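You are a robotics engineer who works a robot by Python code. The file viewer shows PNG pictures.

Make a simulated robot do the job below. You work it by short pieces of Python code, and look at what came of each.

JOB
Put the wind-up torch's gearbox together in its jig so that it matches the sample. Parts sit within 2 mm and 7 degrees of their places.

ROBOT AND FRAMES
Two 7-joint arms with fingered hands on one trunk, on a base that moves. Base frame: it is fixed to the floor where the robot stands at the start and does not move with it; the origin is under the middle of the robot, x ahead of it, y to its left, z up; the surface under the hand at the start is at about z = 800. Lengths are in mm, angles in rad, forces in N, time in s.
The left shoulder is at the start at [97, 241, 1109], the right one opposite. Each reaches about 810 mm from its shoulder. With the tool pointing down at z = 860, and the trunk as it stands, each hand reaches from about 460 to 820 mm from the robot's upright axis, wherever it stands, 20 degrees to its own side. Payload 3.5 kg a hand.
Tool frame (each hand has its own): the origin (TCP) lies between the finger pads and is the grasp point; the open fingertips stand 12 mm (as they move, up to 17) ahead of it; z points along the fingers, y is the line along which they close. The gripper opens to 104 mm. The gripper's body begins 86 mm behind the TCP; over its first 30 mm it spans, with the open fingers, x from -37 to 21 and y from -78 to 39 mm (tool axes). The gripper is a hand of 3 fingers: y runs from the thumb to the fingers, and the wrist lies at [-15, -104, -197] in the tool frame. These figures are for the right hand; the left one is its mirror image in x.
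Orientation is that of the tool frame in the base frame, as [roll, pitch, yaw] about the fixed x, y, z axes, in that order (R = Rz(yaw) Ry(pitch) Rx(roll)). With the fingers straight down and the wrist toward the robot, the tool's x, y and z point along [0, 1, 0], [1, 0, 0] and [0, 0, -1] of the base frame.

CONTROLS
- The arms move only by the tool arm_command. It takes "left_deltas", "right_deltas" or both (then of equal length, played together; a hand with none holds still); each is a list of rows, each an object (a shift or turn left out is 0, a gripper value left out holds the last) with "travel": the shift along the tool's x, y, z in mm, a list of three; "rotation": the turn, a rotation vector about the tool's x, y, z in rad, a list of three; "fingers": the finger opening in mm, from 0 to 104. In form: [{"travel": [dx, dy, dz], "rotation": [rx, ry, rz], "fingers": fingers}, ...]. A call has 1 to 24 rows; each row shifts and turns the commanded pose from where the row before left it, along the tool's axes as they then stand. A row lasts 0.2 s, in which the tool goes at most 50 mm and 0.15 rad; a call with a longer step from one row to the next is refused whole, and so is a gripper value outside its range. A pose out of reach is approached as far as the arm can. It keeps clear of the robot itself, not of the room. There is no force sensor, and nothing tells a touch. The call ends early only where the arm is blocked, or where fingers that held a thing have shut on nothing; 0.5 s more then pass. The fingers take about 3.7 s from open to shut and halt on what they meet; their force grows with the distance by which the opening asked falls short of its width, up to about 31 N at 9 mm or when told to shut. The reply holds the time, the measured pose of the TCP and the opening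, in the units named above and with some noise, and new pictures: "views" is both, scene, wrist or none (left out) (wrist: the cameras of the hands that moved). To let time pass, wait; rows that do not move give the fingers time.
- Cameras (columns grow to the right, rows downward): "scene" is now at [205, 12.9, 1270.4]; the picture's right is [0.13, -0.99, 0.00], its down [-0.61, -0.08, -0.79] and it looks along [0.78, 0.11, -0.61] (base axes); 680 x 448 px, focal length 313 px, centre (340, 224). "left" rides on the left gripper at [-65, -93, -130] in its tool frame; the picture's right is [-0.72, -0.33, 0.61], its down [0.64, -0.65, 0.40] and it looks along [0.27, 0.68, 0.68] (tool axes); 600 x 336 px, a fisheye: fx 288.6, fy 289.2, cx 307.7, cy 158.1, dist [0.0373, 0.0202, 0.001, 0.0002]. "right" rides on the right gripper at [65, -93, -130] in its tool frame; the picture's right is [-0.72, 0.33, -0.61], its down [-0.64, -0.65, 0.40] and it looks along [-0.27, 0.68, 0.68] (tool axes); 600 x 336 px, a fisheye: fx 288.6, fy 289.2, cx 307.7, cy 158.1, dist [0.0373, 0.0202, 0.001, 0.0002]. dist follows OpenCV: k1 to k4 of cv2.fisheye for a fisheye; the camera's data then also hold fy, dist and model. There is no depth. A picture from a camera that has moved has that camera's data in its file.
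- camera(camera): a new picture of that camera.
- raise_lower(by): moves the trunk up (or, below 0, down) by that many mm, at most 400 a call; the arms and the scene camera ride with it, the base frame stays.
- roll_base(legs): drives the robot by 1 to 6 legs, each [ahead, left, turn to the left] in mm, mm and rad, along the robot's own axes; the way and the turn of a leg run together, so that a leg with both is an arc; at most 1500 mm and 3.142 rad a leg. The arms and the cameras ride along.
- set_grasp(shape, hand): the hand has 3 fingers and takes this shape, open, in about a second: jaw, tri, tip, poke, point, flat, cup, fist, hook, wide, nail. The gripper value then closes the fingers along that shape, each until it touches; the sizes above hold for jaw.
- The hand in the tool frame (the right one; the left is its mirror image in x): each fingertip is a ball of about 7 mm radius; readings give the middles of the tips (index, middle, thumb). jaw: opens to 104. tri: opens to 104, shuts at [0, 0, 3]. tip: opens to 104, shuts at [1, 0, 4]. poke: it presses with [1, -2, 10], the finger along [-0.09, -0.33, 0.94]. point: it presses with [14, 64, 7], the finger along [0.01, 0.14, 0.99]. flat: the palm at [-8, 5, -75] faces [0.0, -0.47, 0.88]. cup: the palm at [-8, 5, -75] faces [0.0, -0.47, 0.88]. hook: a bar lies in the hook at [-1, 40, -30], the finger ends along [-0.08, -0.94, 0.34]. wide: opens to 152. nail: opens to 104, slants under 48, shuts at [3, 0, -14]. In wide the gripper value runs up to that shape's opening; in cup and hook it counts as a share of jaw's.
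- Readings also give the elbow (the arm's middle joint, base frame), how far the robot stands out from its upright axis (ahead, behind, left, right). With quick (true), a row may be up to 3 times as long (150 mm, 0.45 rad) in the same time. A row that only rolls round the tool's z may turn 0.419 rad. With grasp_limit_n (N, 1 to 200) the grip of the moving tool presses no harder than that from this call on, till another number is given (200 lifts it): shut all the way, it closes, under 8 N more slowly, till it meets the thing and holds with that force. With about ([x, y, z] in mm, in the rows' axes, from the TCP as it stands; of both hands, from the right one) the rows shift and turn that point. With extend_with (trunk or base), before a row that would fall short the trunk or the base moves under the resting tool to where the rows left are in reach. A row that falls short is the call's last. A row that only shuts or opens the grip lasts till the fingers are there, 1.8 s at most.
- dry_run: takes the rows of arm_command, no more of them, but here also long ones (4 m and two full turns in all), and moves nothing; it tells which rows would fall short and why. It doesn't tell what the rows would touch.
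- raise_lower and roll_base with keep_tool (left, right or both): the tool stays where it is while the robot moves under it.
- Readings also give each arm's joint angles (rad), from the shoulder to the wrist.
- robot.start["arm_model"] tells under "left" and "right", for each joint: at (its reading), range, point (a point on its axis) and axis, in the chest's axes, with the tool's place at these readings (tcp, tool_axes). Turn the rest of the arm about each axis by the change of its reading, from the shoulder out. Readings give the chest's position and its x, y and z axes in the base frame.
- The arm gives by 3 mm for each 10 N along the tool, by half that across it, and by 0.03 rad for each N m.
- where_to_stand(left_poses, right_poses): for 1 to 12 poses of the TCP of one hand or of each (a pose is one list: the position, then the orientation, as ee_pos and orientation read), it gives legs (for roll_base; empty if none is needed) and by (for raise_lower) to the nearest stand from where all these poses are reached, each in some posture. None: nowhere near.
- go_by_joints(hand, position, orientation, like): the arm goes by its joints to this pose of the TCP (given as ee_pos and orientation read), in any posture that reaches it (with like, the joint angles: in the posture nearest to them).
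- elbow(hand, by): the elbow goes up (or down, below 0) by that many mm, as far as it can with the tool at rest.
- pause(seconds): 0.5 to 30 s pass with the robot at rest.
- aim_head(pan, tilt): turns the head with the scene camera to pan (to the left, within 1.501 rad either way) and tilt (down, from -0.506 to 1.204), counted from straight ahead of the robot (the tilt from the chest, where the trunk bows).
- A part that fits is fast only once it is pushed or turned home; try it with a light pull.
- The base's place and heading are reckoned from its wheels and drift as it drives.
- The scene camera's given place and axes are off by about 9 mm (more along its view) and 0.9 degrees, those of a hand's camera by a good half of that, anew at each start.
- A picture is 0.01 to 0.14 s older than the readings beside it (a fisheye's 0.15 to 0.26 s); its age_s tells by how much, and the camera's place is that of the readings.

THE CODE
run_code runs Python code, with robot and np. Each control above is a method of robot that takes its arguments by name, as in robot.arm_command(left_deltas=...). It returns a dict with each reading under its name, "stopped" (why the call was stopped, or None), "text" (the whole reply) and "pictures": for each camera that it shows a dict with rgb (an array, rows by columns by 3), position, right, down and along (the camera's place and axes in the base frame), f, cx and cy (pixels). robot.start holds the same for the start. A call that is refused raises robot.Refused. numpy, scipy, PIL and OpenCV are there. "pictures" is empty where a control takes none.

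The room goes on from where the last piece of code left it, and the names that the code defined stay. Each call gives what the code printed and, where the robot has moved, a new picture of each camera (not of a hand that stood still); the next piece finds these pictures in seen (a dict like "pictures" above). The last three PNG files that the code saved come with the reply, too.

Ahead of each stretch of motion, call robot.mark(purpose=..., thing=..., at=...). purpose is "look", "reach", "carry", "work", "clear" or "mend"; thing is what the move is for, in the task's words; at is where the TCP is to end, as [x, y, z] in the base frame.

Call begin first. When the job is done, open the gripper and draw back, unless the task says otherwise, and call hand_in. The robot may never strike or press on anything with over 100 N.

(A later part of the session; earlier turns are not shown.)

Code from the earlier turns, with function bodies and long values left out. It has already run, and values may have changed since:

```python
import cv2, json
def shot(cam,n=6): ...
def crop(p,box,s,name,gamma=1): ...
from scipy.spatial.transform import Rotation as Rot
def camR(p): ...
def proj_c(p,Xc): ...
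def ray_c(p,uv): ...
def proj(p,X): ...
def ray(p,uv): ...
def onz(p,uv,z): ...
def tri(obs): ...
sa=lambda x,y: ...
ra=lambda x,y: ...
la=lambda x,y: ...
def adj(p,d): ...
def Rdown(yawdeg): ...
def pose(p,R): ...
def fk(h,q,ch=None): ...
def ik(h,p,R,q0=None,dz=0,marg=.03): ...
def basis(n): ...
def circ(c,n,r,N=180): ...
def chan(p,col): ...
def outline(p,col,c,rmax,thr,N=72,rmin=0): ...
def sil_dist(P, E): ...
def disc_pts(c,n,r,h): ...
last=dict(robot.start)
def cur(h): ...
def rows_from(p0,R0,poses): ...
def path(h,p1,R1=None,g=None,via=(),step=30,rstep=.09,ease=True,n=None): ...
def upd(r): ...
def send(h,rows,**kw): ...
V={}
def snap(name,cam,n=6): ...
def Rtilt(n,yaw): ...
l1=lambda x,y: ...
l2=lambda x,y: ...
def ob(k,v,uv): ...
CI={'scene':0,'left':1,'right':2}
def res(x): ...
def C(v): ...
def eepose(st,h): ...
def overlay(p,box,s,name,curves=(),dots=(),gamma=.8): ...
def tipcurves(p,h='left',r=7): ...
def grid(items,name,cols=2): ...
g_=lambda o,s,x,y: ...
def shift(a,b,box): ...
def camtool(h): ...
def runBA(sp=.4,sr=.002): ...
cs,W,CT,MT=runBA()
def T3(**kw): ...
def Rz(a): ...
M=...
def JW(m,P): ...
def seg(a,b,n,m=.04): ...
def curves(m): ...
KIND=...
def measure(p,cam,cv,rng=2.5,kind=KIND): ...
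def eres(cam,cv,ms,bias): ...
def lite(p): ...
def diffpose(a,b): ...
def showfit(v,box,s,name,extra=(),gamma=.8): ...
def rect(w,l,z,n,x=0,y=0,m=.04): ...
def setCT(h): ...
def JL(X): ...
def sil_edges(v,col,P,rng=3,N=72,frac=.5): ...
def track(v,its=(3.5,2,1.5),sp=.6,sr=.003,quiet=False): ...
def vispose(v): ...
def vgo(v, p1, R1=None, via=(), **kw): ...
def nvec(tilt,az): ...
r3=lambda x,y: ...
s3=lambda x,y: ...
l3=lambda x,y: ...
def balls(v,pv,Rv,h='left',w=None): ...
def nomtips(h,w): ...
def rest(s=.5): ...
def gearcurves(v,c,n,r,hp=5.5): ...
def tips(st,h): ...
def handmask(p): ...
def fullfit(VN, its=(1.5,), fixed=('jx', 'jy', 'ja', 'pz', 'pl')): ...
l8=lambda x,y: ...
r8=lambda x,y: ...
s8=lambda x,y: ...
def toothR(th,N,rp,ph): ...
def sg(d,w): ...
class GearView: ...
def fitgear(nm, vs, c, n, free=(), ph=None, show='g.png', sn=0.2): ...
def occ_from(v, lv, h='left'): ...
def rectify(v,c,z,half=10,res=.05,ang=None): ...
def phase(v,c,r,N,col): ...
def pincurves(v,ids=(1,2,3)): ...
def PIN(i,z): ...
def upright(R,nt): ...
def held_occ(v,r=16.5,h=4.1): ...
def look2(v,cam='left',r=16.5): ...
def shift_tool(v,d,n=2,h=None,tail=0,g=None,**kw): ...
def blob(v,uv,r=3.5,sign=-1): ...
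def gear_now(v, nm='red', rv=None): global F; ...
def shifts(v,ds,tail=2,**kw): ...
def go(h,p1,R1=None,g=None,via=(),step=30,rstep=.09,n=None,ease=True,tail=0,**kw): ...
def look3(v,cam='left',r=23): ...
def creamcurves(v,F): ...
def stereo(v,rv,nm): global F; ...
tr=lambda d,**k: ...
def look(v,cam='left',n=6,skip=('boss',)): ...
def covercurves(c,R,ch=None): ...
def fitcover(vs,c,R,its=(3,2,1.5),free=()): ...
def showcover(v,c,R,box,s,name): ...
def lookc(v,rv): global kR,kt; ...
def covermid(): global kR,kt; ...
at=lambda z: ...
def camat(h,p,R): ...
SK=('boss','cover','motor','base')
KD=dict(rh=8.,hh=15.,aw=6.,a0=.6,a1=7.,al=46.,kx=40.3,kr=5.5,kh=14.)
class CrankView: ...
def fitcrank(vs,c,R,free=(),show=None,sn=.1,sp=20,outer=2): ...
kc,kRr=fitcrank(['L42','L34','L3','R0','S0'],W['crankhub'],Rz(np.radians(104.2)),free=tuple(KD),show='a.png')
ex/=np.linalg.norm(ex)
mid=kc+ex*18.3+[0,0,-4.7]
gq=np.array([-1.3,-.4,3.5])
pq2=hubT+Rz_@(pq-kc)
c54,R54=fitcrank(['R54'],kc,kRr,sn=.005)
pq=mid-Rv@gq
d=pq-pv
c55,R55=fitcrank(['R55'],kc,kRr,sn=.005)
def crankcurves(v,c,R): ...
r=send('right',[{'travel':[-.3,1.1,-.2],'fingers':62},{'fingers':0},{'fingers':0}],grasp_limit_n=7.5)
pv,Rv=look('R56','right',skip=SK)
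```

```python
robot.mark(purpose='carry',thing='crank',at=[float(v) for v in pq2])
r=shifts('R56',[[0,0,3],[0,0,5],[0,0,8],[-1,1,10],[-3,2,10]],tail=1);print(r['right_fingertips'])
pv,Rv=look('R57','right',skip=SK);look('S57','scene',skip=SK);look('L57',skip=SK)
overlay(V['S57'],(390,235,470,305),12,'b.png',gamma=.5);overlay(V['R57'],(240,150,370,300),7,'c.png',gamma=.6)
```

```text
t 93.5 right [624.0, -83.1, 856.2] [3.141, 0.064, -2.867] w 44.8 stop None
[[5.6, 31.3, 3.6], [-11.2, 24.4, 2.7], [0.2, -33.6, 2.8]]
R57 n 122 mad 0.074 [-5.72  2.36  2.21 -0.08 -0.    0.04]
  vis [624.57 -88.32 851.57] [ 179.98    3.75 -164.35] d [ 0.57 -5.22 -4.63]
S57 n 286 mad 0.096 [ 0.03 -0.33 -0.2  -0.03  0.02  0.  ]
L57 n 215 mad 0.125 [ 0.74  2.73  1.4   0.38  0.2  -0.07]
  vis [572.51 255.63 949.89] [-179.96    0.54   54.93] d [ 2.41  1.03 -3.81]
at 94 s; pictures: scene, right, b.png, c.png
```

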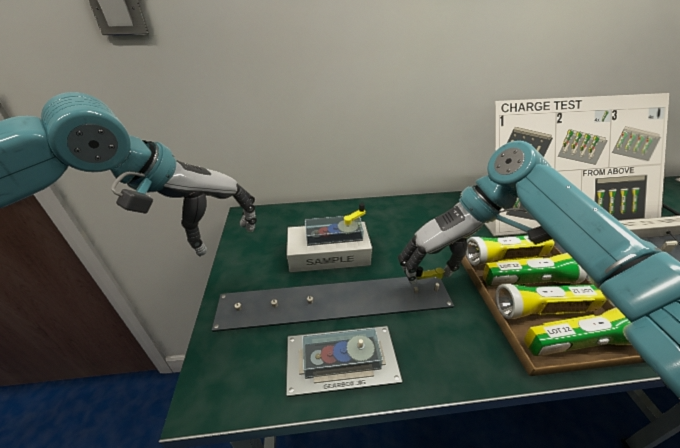

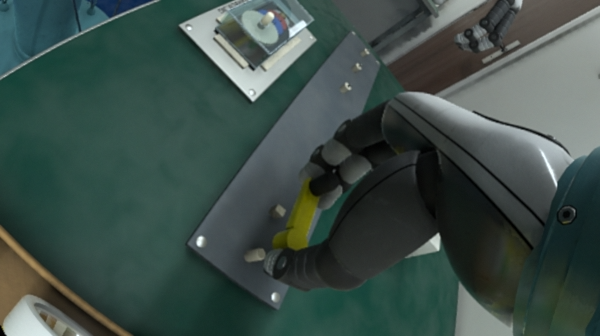

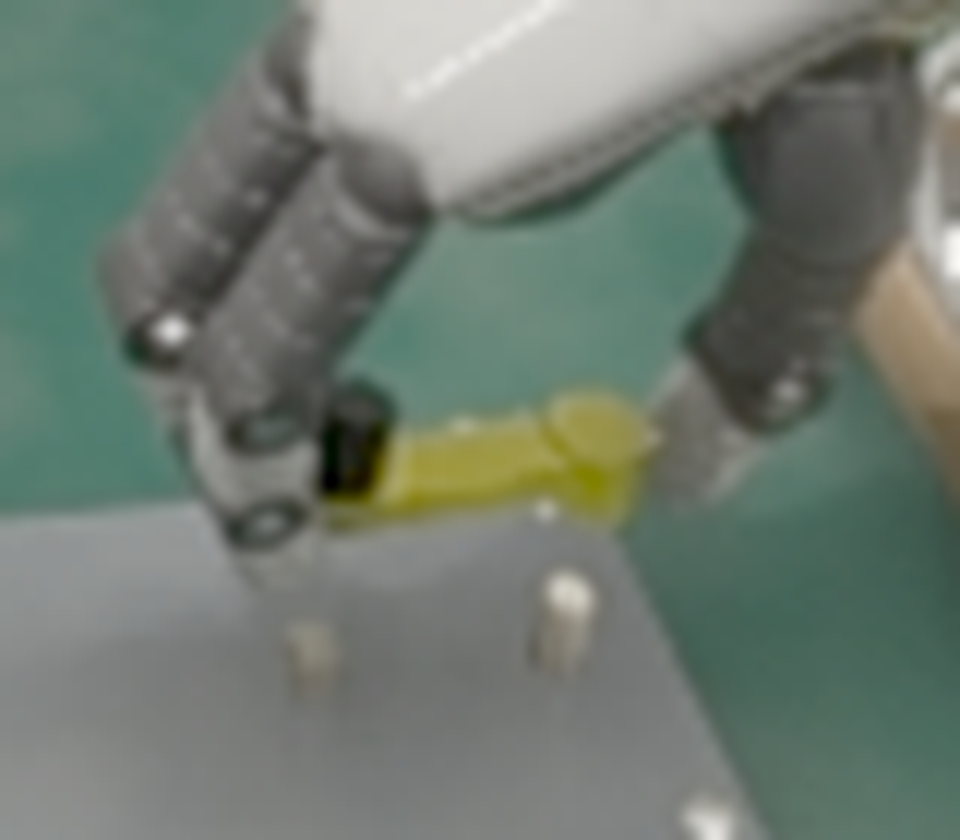

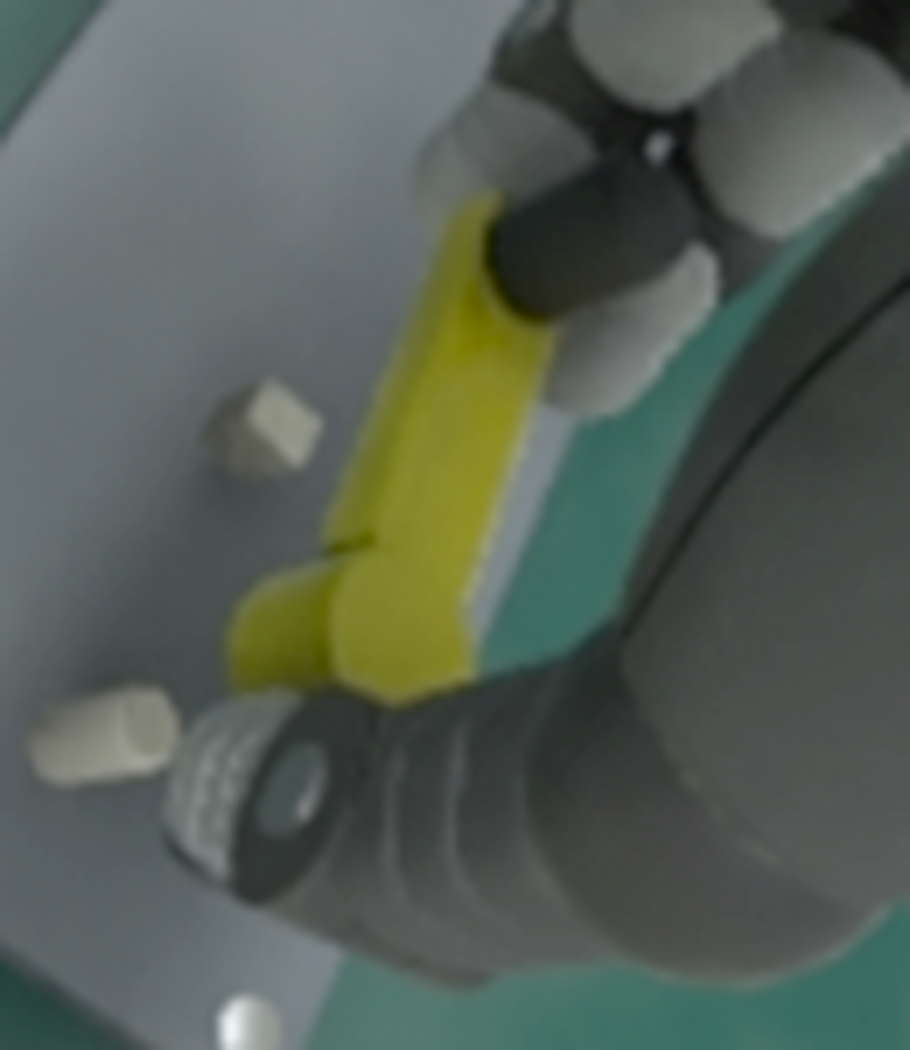

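```python
def mkmask(shape,o,s,polys,grow=1):
    mk=np.zeros(shape,np.uint8)
    for P in polys: cv2.fillPoly(mk,[np.round(np.array(P)/s+o-.5).astype(np.int32)],1)
    return cv2.dilate(mk,np.ones((2*grow+1,)*2,np.uint8))
RM=mkmask((336,600),(240,150),7,[[(160,690),(330,685),(395,700),(480,675),(620,600),(720,380),(910,200),(910,1050),(160,1050)],[(400,230),(400,0),(910,0),(910,260),(730,290),(690,170),(620,145),(500,190),(450,205)],[(560,330),(700,240),(730,290),(640,425),(540,410)]])
V['R57']['mask']=RM
V['S57']['mask']=mkmask((448,680),(390,235),12,[[(100,200),(420,200),(325,390),(315,600),(200,600)],[(660,400),(720,300),(850,300),(850,480),(650,510)]],0)
pv,Rv=vispose('R57');p6,R6=vispose('R55');c0=pv+Rv@R6.T@(kc-p6)
c,R=fitcrank(['R57','S57'],c0+[.7,0,0],Rz(np.radians(107.5)),show='a.png',outer=3)
ht=Rv.T@(c-pv);hR=Rv.T@R;print(ht,R6.T@(kc-p6))
overlay(V['S57'],(390,235,470,305),12,'b.png',crankcurves('S57',c,R),gamma=.5);overlay(V['R57'],(240,150,370,300),7,'c.png',crankcurves('R57',c,R),gamma=.6)
# the shaft's top
o=[(cs['L53'],g_((450,0),7,679,303)),(cs['R53'],g_((0,160),7,282,449)),(cs['S53'],g_((280,195),5.5,445,805))];X,e=tri(o);print(JL(X),e)
```

```text
crank ['R57', 'S57'] [ 631.96 -105.83  855.34] [  3.61   1.81 108.85] rms 5.1 {}
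[ -2.63 -18.85  -3.62] [ -2.23 -17.26  -1.4 ]
[  0.23 -29.93 842.33] [array([0.2, 0.2]), array([-0.1, -0.1]), array([ 0.2, -0.1])]
at 94 s; pictures: a.png, b.png, c.png
```

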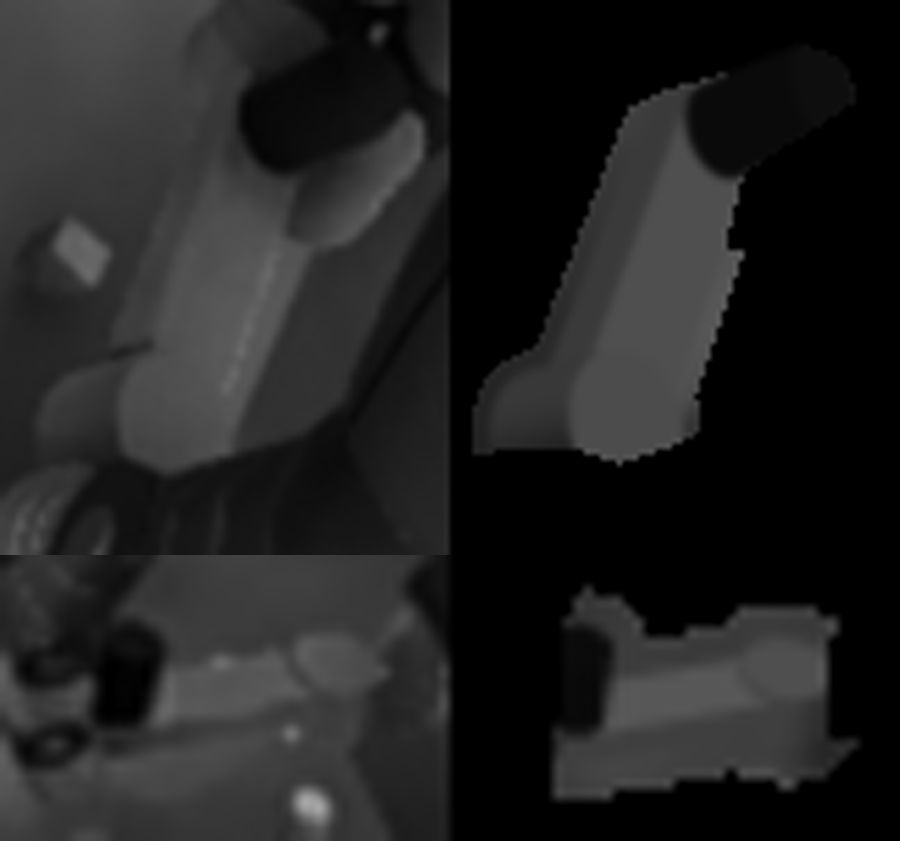

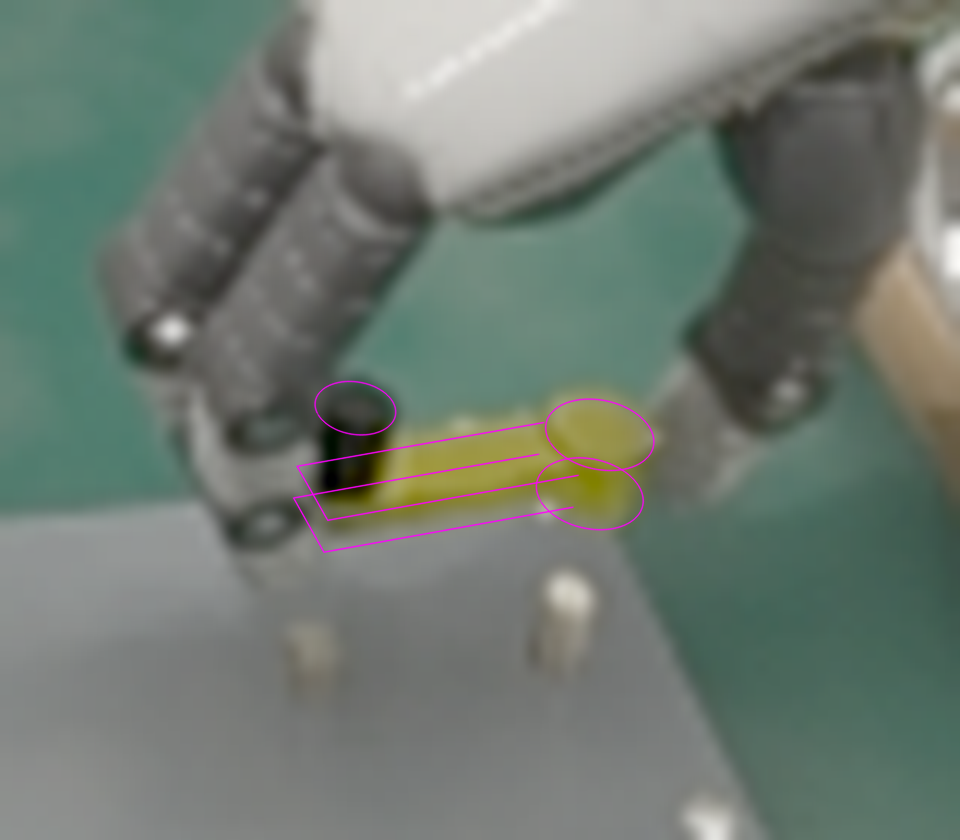

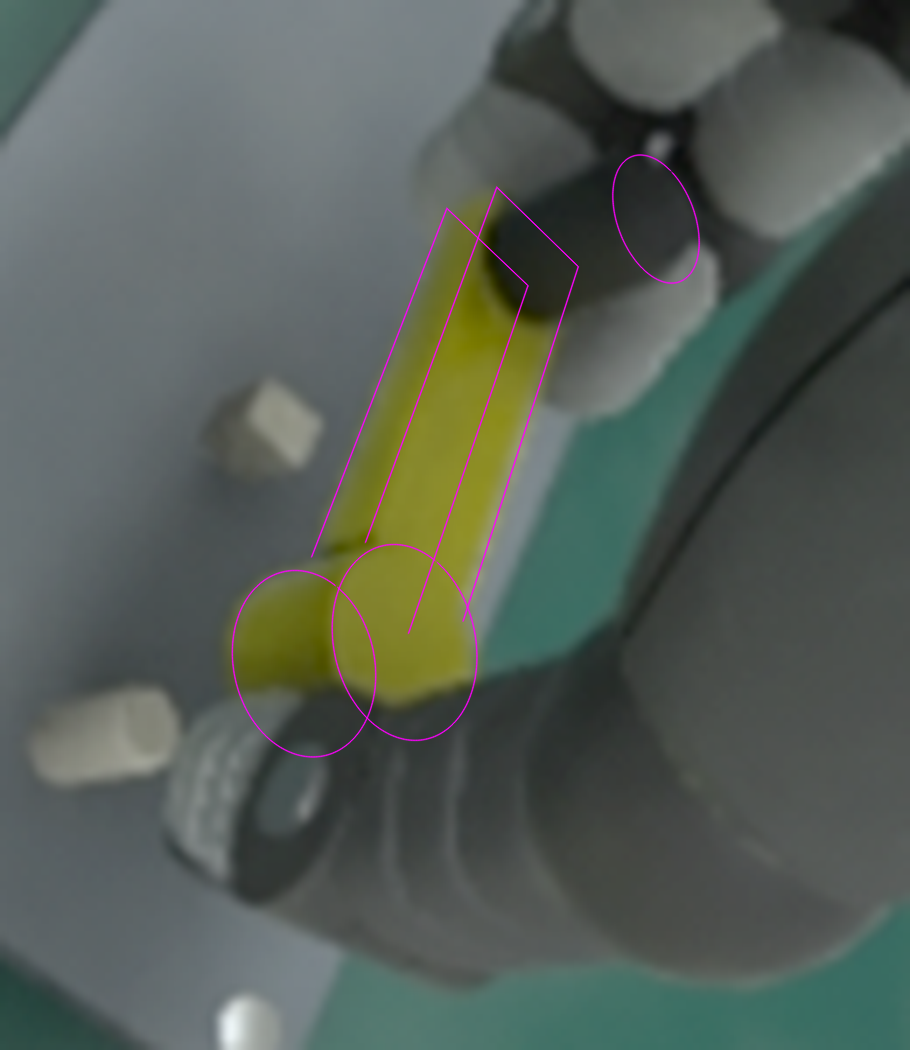

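```python
for v in('R54',): track(v,sp=3,its=(6,4,3,2,1.5),quiet=True)
kc2,kR2=fitcrank(['L42','L43','L34','L29','R54','R53','S53'],kc,kRr,free=tuple(KD),sn=.002)
c,R=fitcrank(['R57','S57'],c,R);ht=Rv.T@(c-pv);hR=Rv.T@R;print(ht)
SH=JW(M,[.2,-29.95,0]);RT=Rz(np.radians(-40.3));Rp=RT@hR.T;pt=SH+[0,0,866]-Rp@ht;print(pt,np.degrees(Rot.from_matrix(Rp).as_euler('xyz')))
p0,R0_=cur('right');print(robot.dry_run(right_deltas=rows_from(p0,R0_,[(pt,Rp,None),(pt-[0,0,28],Rp,None)]))['text'],ik('right',pt,Rp),ik('right',pt-[0,0,25],Rp))
```

```text
crank ['L42', 'L43', 'L34', 'L29', 'R54', 'R53', 'S53'] [ 633.76 -108.1   820.45] [ -0.31  -0.88 104.35] rms 7.7 {'rh': 7.86, 'hh': 12.38, 'aw': 5.95, 'a0': 1.46, 'a1': 8.07, 'al': 45.91, 'kx': 40.66, 'kr': 5.77, 'kh': 14.67}
crank ['R57', 'S57'] [ 631.61 -106.22  855.98] [  3.08   2.92 108.18] rms 5.1 {}
[ -2.23 -19.14  -4.29]
[495.97  13.16 862.52] [176.9    6.69  46.96]
every row is in reach
right fingertips at the last pose, as now bent (base frame): [[523.0, -4.0, 831.0], [507.0, -12.0, 834.0], [473.0, 35.0, 830.0]] (np.float64(0.0015422637999962657), array([ 1.76, -0.11, -1.72,  1.48,  1.11, -1.98,  2.24])) (np.float64(0.00156728704359035), array([ 1.68, -0.11, -1.72,  1.46,  1.02, -1.98,  2.23]))
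at 94 s; pictures: scene
```

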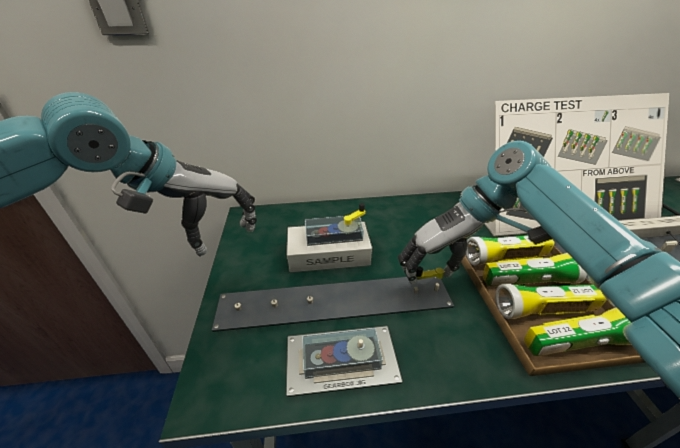

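```python
hR=Rv.T@Rot.from_euler('xyz',[2.8,1.6,108.6],degrees=True).as_matrix();ht=np.array([-2.6,-18.6,-3.2])
Rp=RT@hR.T;pt=SH+[0,0,866]-Rp@ht
vgo('R57',pt,Rp,via=[pv+[-30,10,28],pt+[25,-25,22]],n=24)
rest()
def lookk(i):
    v='R%d'%i;snap(v,'right');V[v]['skip']=list(SK);V[v]['mask']=RM;V[v]['occ']=[np.array([(300,160),(345,160),(345,210),(312,260),(258,280),(268,230)])]
    track(v,sp=3,its=(8,6,4,3,2,1.5));pv,Rv=vispose(v);print('  vis',pv,np.degrees(Rot.from_matrix(Rv).as_euler('xyz')),'d',pv-last['right_ee_pos'])
    look('L%d'%i,skip=SK);look('S%d'%i,'scene',skip=SK);return pv,Rv
pv,Rv=lookk(58);c,R=pv+Rv@ht,Rv@hR;print(JL(c),last['right_fingertips'],last['right_joint angles'])
def shaftcurves(v): return [proj(cs[v],circ(SH+[0,0,z],[0,0,1],r)) for z,r in((842.4,3),(830.5,3.6))]
overlay(V['R58'],(150,60,420,336),4,'a.png',crankcurves('R58',c,R)+shaftcurves('R58'),[m[1] for m in V['R58']['ms'].values()],gamma=.7)
overlay(V['L58'],(490,0,600,90),10,'b.png',crankcurves('L58',c,R)+shaftcurves('L58'),gamma=.7);overlay(V['S58'],(320,290,420,380),10,'c.png',crankcurves('S58',c,R)+shaftcurves('S58'),gamma=.7)
```

```text
t 98.6 right [494.6, 18.9, 867.9] [3.109, 0.114, 0.811] w 44.8 stop None
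R58 n 140 mad 0.072 [-0.59 -0.    0.67 -0.08  0.    0.05]
  vis [496.02  20.47 866.14] [178.25   6.53  46.6 ] d [ 1.32  1.57 -1.86]
L58 n 214 mad 0.123 [ 0.73  2.74  1.41  0.37  0.22 -0.09]
  vis [572.66 255.63 949.63] [-179.94    0.56   54.93] d [ 2.46  1.03 -3.77]
S58 n 136 mad 0.092 [-0.1  -0.13 -0.17 -0.    0.02 -0.02]
[  2.12 -23.6  869.04] [[5.6, 31.3, 3.6], [-11.2, 24.4, 2.7], [1.4, -33.1, 3.2]] [1.71, -0.117, -1.651, 1.445, 1.052, -2.016, 2.197]
at 99 s; pictures: scene, right, a.png, b.png, c.png
```

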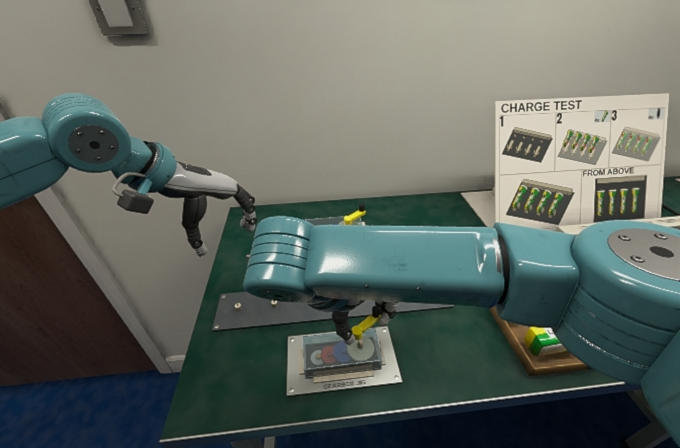

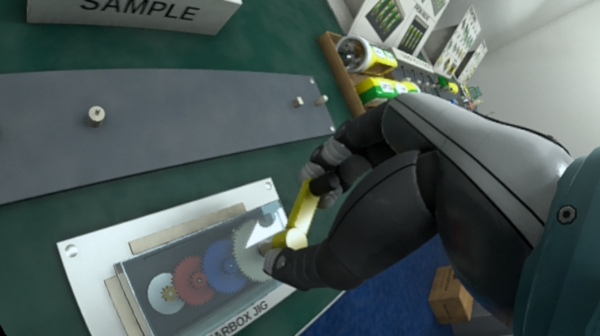

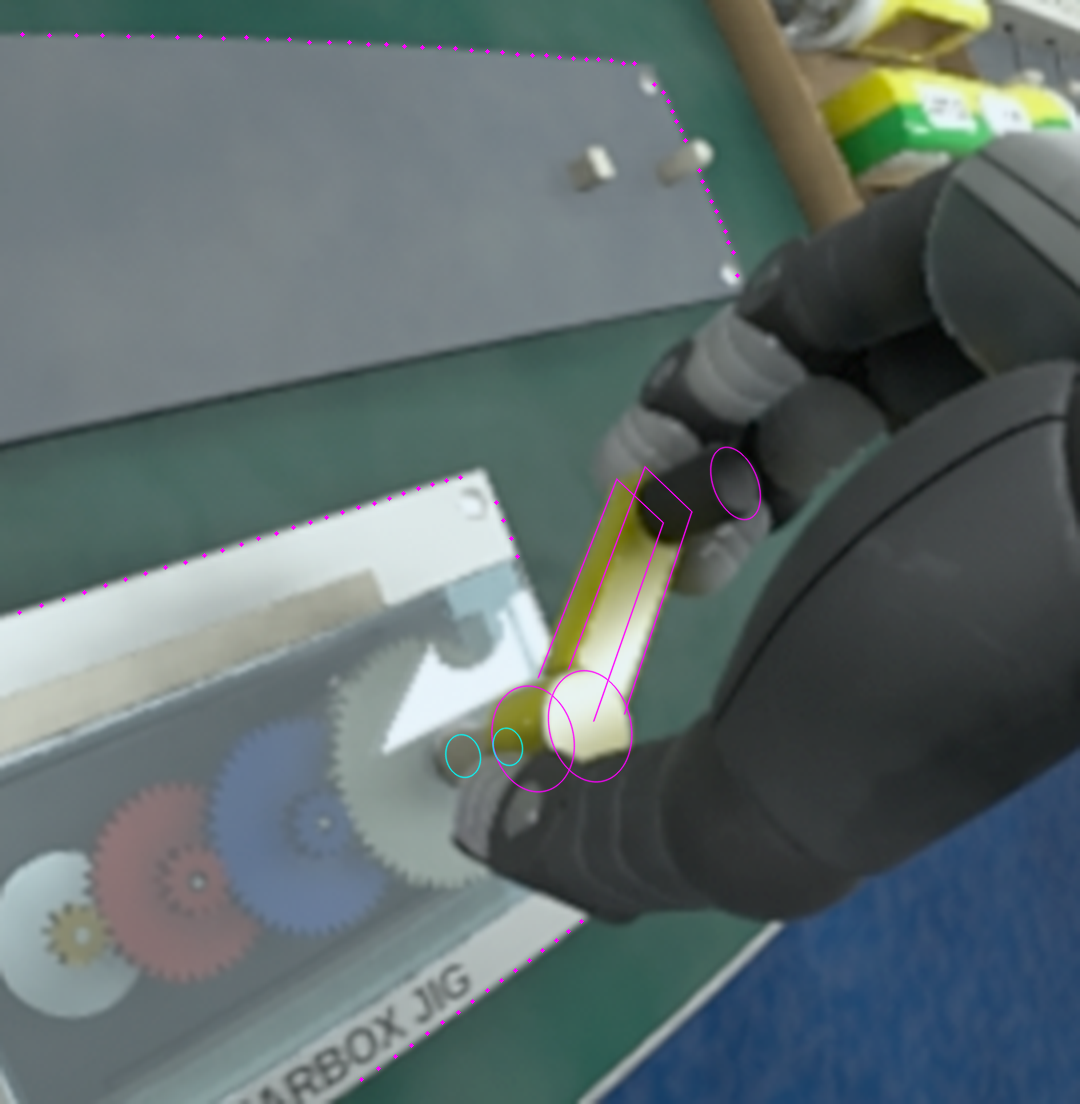

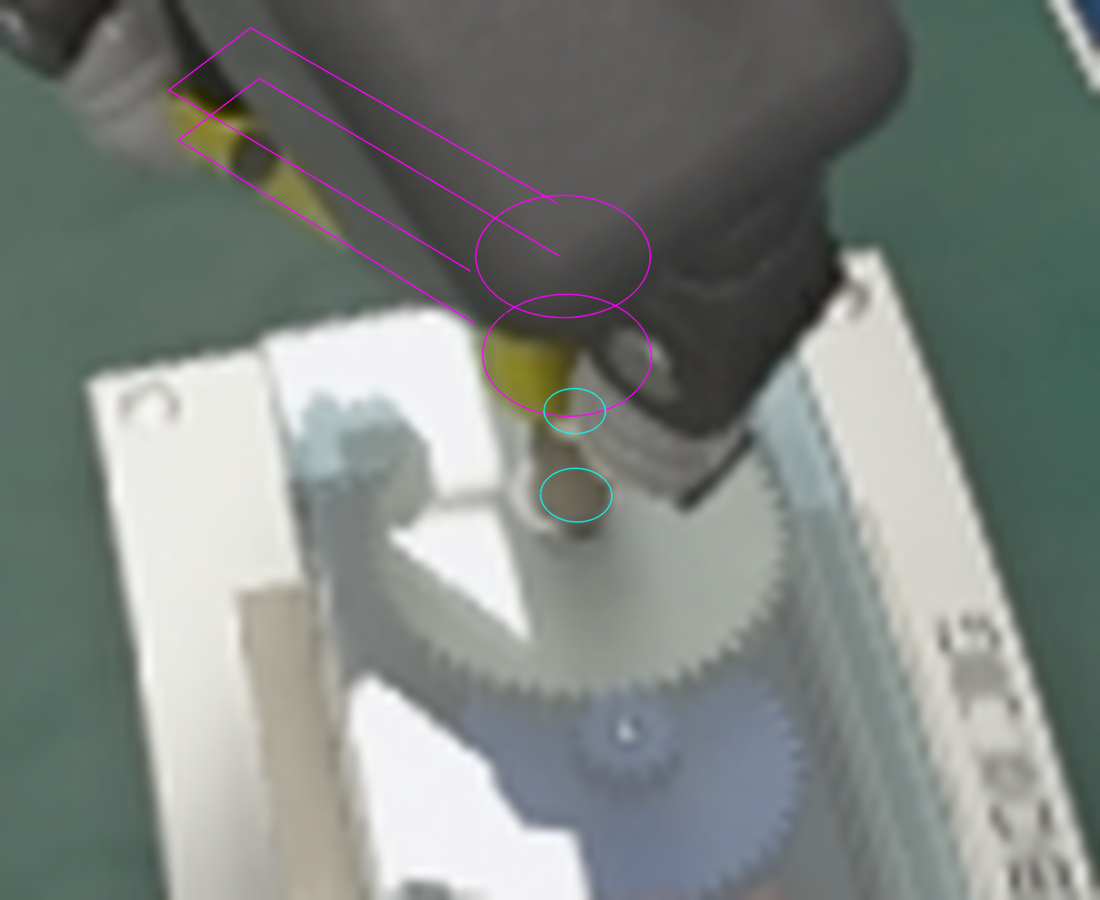

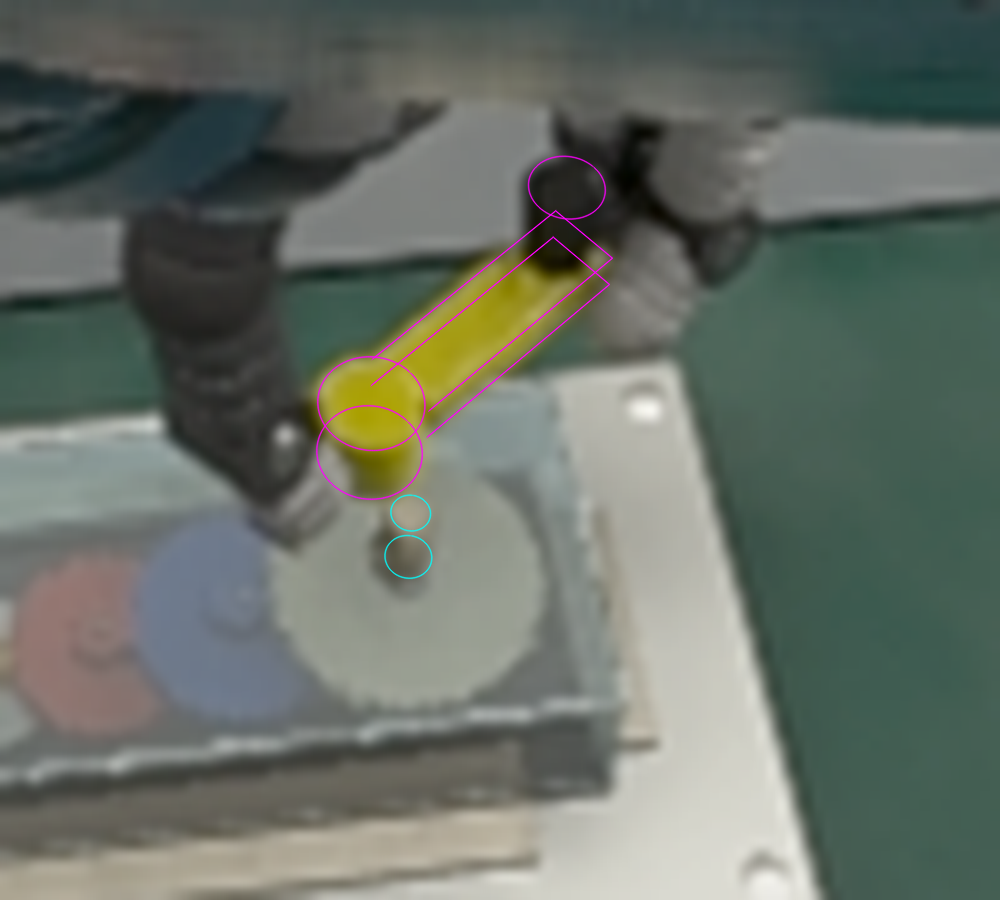

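```python
def toolpoly(v,o,s,P,z): return (onz(cs[v],np.array(P)/s+o-.5,z)-pv)@Rv
TM={'S':[toolpoly('S58',(320,290),10,[(120,200),(290,200),(300,400),(345,470),(345,520),(290,560),(150,430)],862),toolpoly('S58',(320,290),10,[(540,100),(800,100),(760,360),(595,360),(590,290),(605,260),(608,170),(550,150)],865)],
'L':[toolpoly('L58',(490,0),10,[(0,0),(950,0),(850,300),(690,520),(575,430),(575,345),(480,335),(440,330),(345,235),(270,195),(230,190),(225,125),(170,90),(170,180),(0,180)],880)]}
def setmasks(i):
    pv,Rv=vispose('R%d'%i)
    for k in 'SL':
        v=k+str(i);V[v]['mask']=mkmask(V[v]['rgb'].shape[:2],(0,0),1,[proj(cs[v],pv+P@Rv.T)+.5 for P in TM[k]],0)
RM=np.maximum(RM,np.roll(RM,(-1,-1),(0,1)));V['R58']['mask']=RM;setmasks(58)
for vs in(['R58','S58'],['R58','S58','L58']):
    c,R=fitcrank(vs,pv+Rv@ht,Rv@hR,show='a.png',outer=3);print(JL(c),JL(c-R[:,2]*12.5),Rv.T@(c-pv))
overlay(V['R58'],(240,150,370,300),7,'b.png',crankcurves('R58',c,R),gamma=.7);overlay(V['S58'],(335,295,395,355),16,'c.png',crankcurves('S58',c,R)+shaftcurves('S58'),gamma=.7)
```

```text
crank ['R58', 'S58'] [480.86  32.12 868.9 ] [ -0.54  -0.42 -40.9 ] rms 18.1 {}
[  2.22 -23.13 868.9 ] [  2.18 -23.28 856.4 ] [ -2.25 -18.94  -3.11]
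crank ['R58', 'S58', 'L58'] [480.86  32.15 868.96] [ -0.12  -0.31 -40.97] rms 17.8 {}
[  2.23 -23.1  868.96] [  2.25 -23.17 856.46] [ -2.23 -18.96  -3.17]
at 99 s; pictures: a.png, b.png, c.png
```

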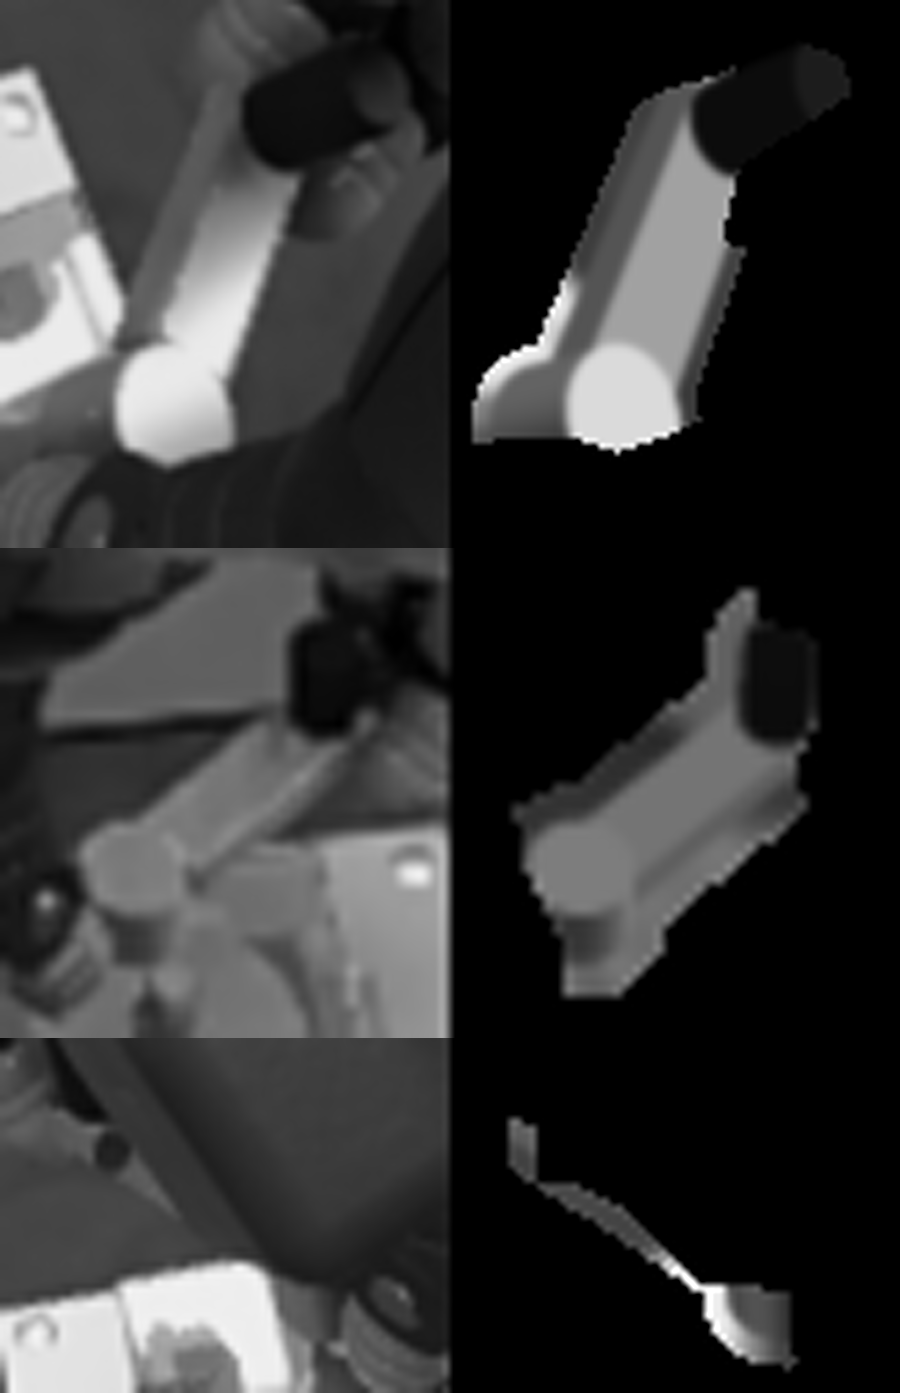

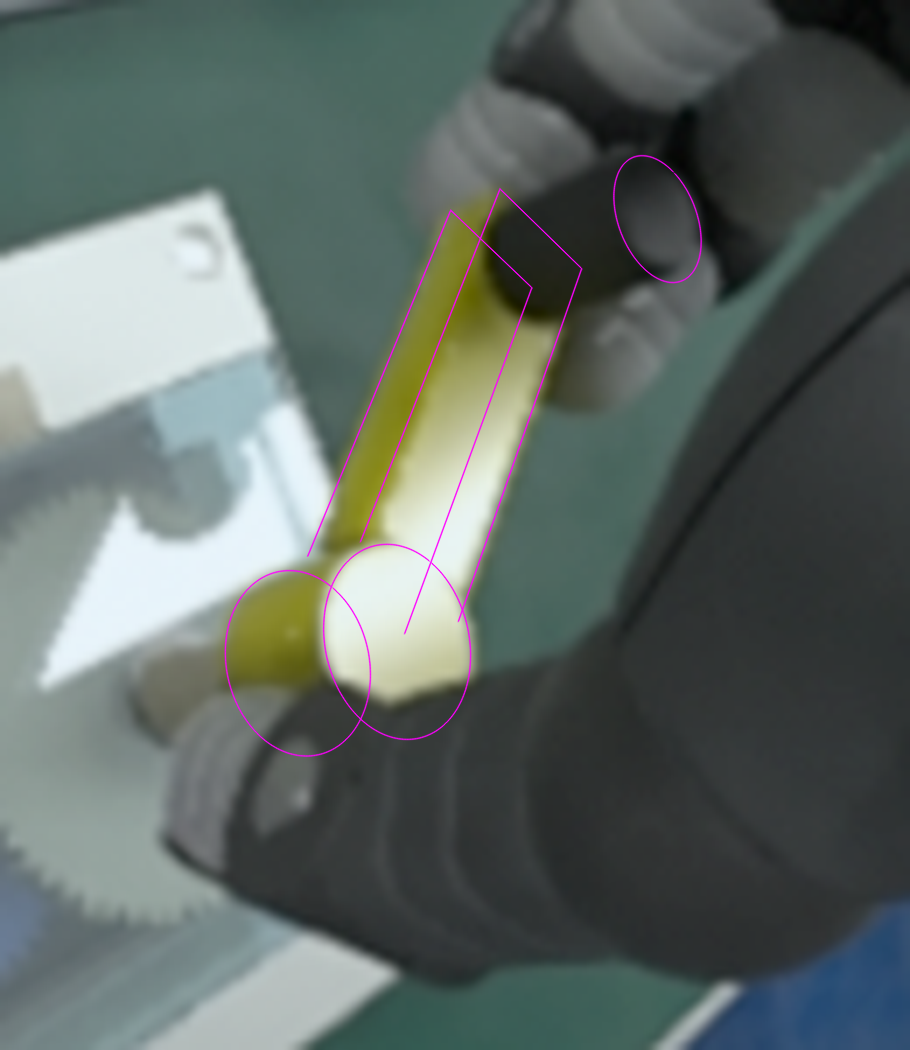

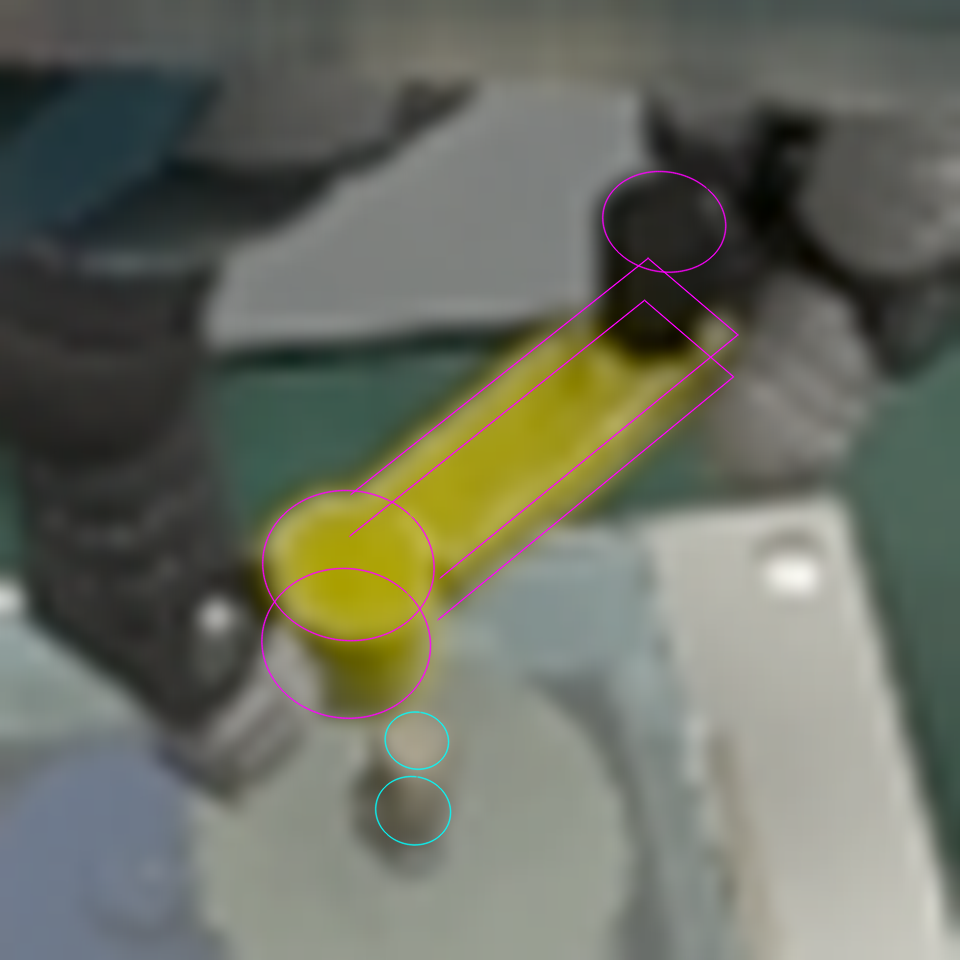

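```python
ht=Rv.T@(c-pv);hR=Rv.T@R
def crank_now(i,show=None):
    pv,Rv=lookk(i);setmasks(i);c,R=fitcrank(['R%d'%i,'S%d'%i,'L%d'%i],pv+Rv@ht,Rv@hR,show=show)
    print('  fit top',JL(c),'mouth',JL(c-R[:,2]*12.5),'hand',JL(pv+Rv@ht),'in hand',Rv.T@(c-pv),last['right_fingertips']);return pv,Rv,c,R
d=SH+[0,0,858.5]-c
shifts('R58',[[d[0]*.4,d[1]*.4,d[2]*.2],[d[0]*.4,d[1]*.4,d[2]*.3],[d[0]*.13,d[1]*.13,d[2]*.3],[0,0,d[2]*.2]])
pv,Rv,c,R=crank_now(59)
```

```text
t 100.4 right [496.7, 11.0, 858.3] [3.11, 0.115, 0.815] w 44.8 stop None
R59 n 134 mad 0.063 [-0.19  0.69 -0.44  0.02 -0.03  0.13]
  vis [496.4   12.91 856.33] [178.28   6.54  46.69] d [-0.3   1.91 -1.97]
L59 n 218 mad 0.127 [ 0.9   2.54  1.24  0.34  0.18 -0.06]
  vis [572.54 255.58 949.78] [-179.94    0.5    54.96] d [ 2.34  0.88 -3.72]
S59 n 148 mad 0.095 [-0.05 -0.35 -0.14 -0.03  0.02 -0.  ]
crank ['R59', 'S59', 'L59'] [481.27  24.46 859.05] [ -0.31  -0.13 -41.09] rms 18.1 {}
  fit top [  0.73 -30.66 859.05] mouth [  0.69 -30.72 846.55] hand [  0.72 -30.54 859.16] in hand [ -2.27 -18.85  -3.05] [[5.6, 31.3, 3.6], [-11.2, 24.4, 2.7], [1.4, -33.1, 3.2]]
at 100 s; pictures: scene, right
```

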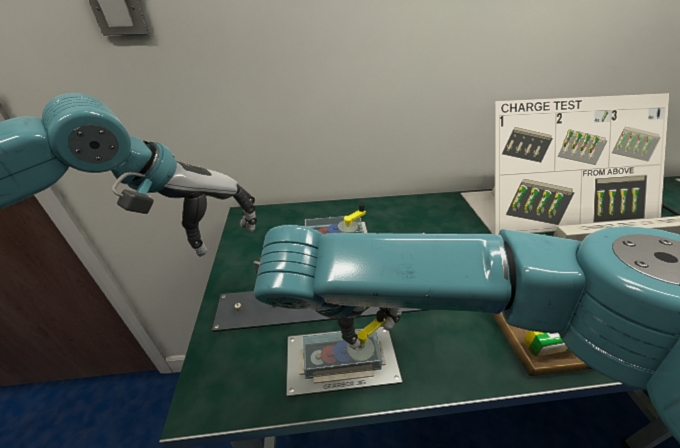

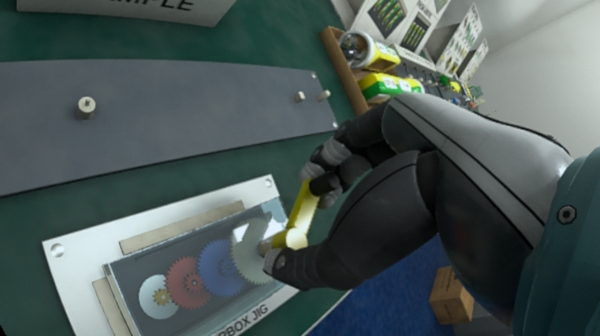

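```python
d=SH+[0,0,855.3]-c
shifts('R59',[[d[0]*.8,d[1]*.9,d[2]*.4],[0,0,d[2]*.6]])
pv,Rv,c,R=crank_now(60)
```

```text
t 101.3 right [495.2, 13.2, 853.8] [3.11, 0.115, 0.815] w 44.8 stop None
R60 n 136 mad 0.060 [-0.14 -0.06  1.02 -0.04 -0.03  0.1 ]
  vis [494.97  13.92 852.15] [178.28   6.57  46.7 ] d [-0.23  0.72 -1.65]
L60 n 216 mad 0.124 [ 0.96  2.57  1.23  0.36  0.17 -0.06]
  vis [572.51 255.55 949.77] [-179.95    0.5    54.95] d [ 2.31  0.85 -3.73]
S60 n 153 mad 0.091 [-0.12 -0.12 -0.25  0.    0.03 -0.01]
crank ['R60', 'S60', 'L60'] [479.82  25.25 854.65] [  0.18  -0.3  -41.07] rms 18.8 {}
  fit top [ -0.48 -29.54 854.65] mouth [ -0.41 -29.57 842.15] hand [ -0.42 -29.21 854.98] in hand [ -2.42 -18.72  -2.8 ] [[5.6, 31.3, 3.6], [-11.2, 24.4, 2.7], [1.4, -33.1, 3.2]]
at 101 s; pictures: scene, right
```

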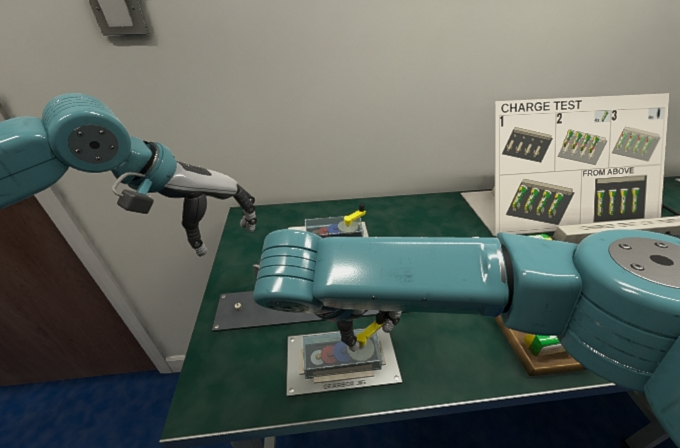

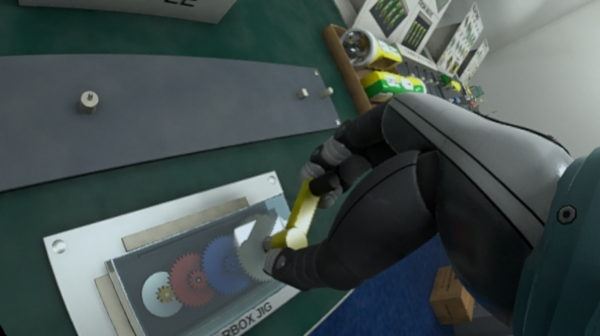

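```python
d=SH+[0,0,850.3]-(c+pv+Rv@ht)/2
shifts('R60',[[d[0]*.7,d[1]*.7,-.6],[0,0,-1.8],[0,0,-2.1]])
pv,Rv,c,R=crank_now(61)
grid([(V['R61'],(240,160,360,290),5.5,.7),(V['S61'],(335,300,395,365),11,.7)],'a.png')
```

```text
t 102.4 right [496.3, 12.5, 849.0] [3.11, 0.115, 0.815] w 44.8 stop None
R61 n 134 mad 0.070 [-1.39  1.65  1.6   0.09 -0.06  0.05]
  vis [496.2   13.05 848.11] [178.27   6.54  46.68] d [-0.1   0.55 -0.89]
L61 n 214 mad 0.118 [ 0.77  2.69  1.31  0.36  0.21 -0.08]
  vis [572.6  255.64 949.73] [-179.94    0.54   54.95] d [ 2.4   0.94 -3.77]
S61 n 157 mad 0.089 [ 0.08 -0.41 -0.04 -0.04  0.    0.01]
crank ['R61', 'S61', 'L61'] [480.84  24.37 850.5 ] [ -0.33  -0.32 -40.72] rms 18.4 {}
  fit top [  0.3  -30.64 850.5 ] mouth [  0.28 -30.74 838.  ] hand [  0.56 -30.34 850.94] in hand [ -2.56 -18.87  -2.69] [[5.6, 31.3, 3.6], [-11.2, 24.4, 2.7], [1.4, -33.1, 3.2]]
at 102 s; pictures: scene, right, a.png
```

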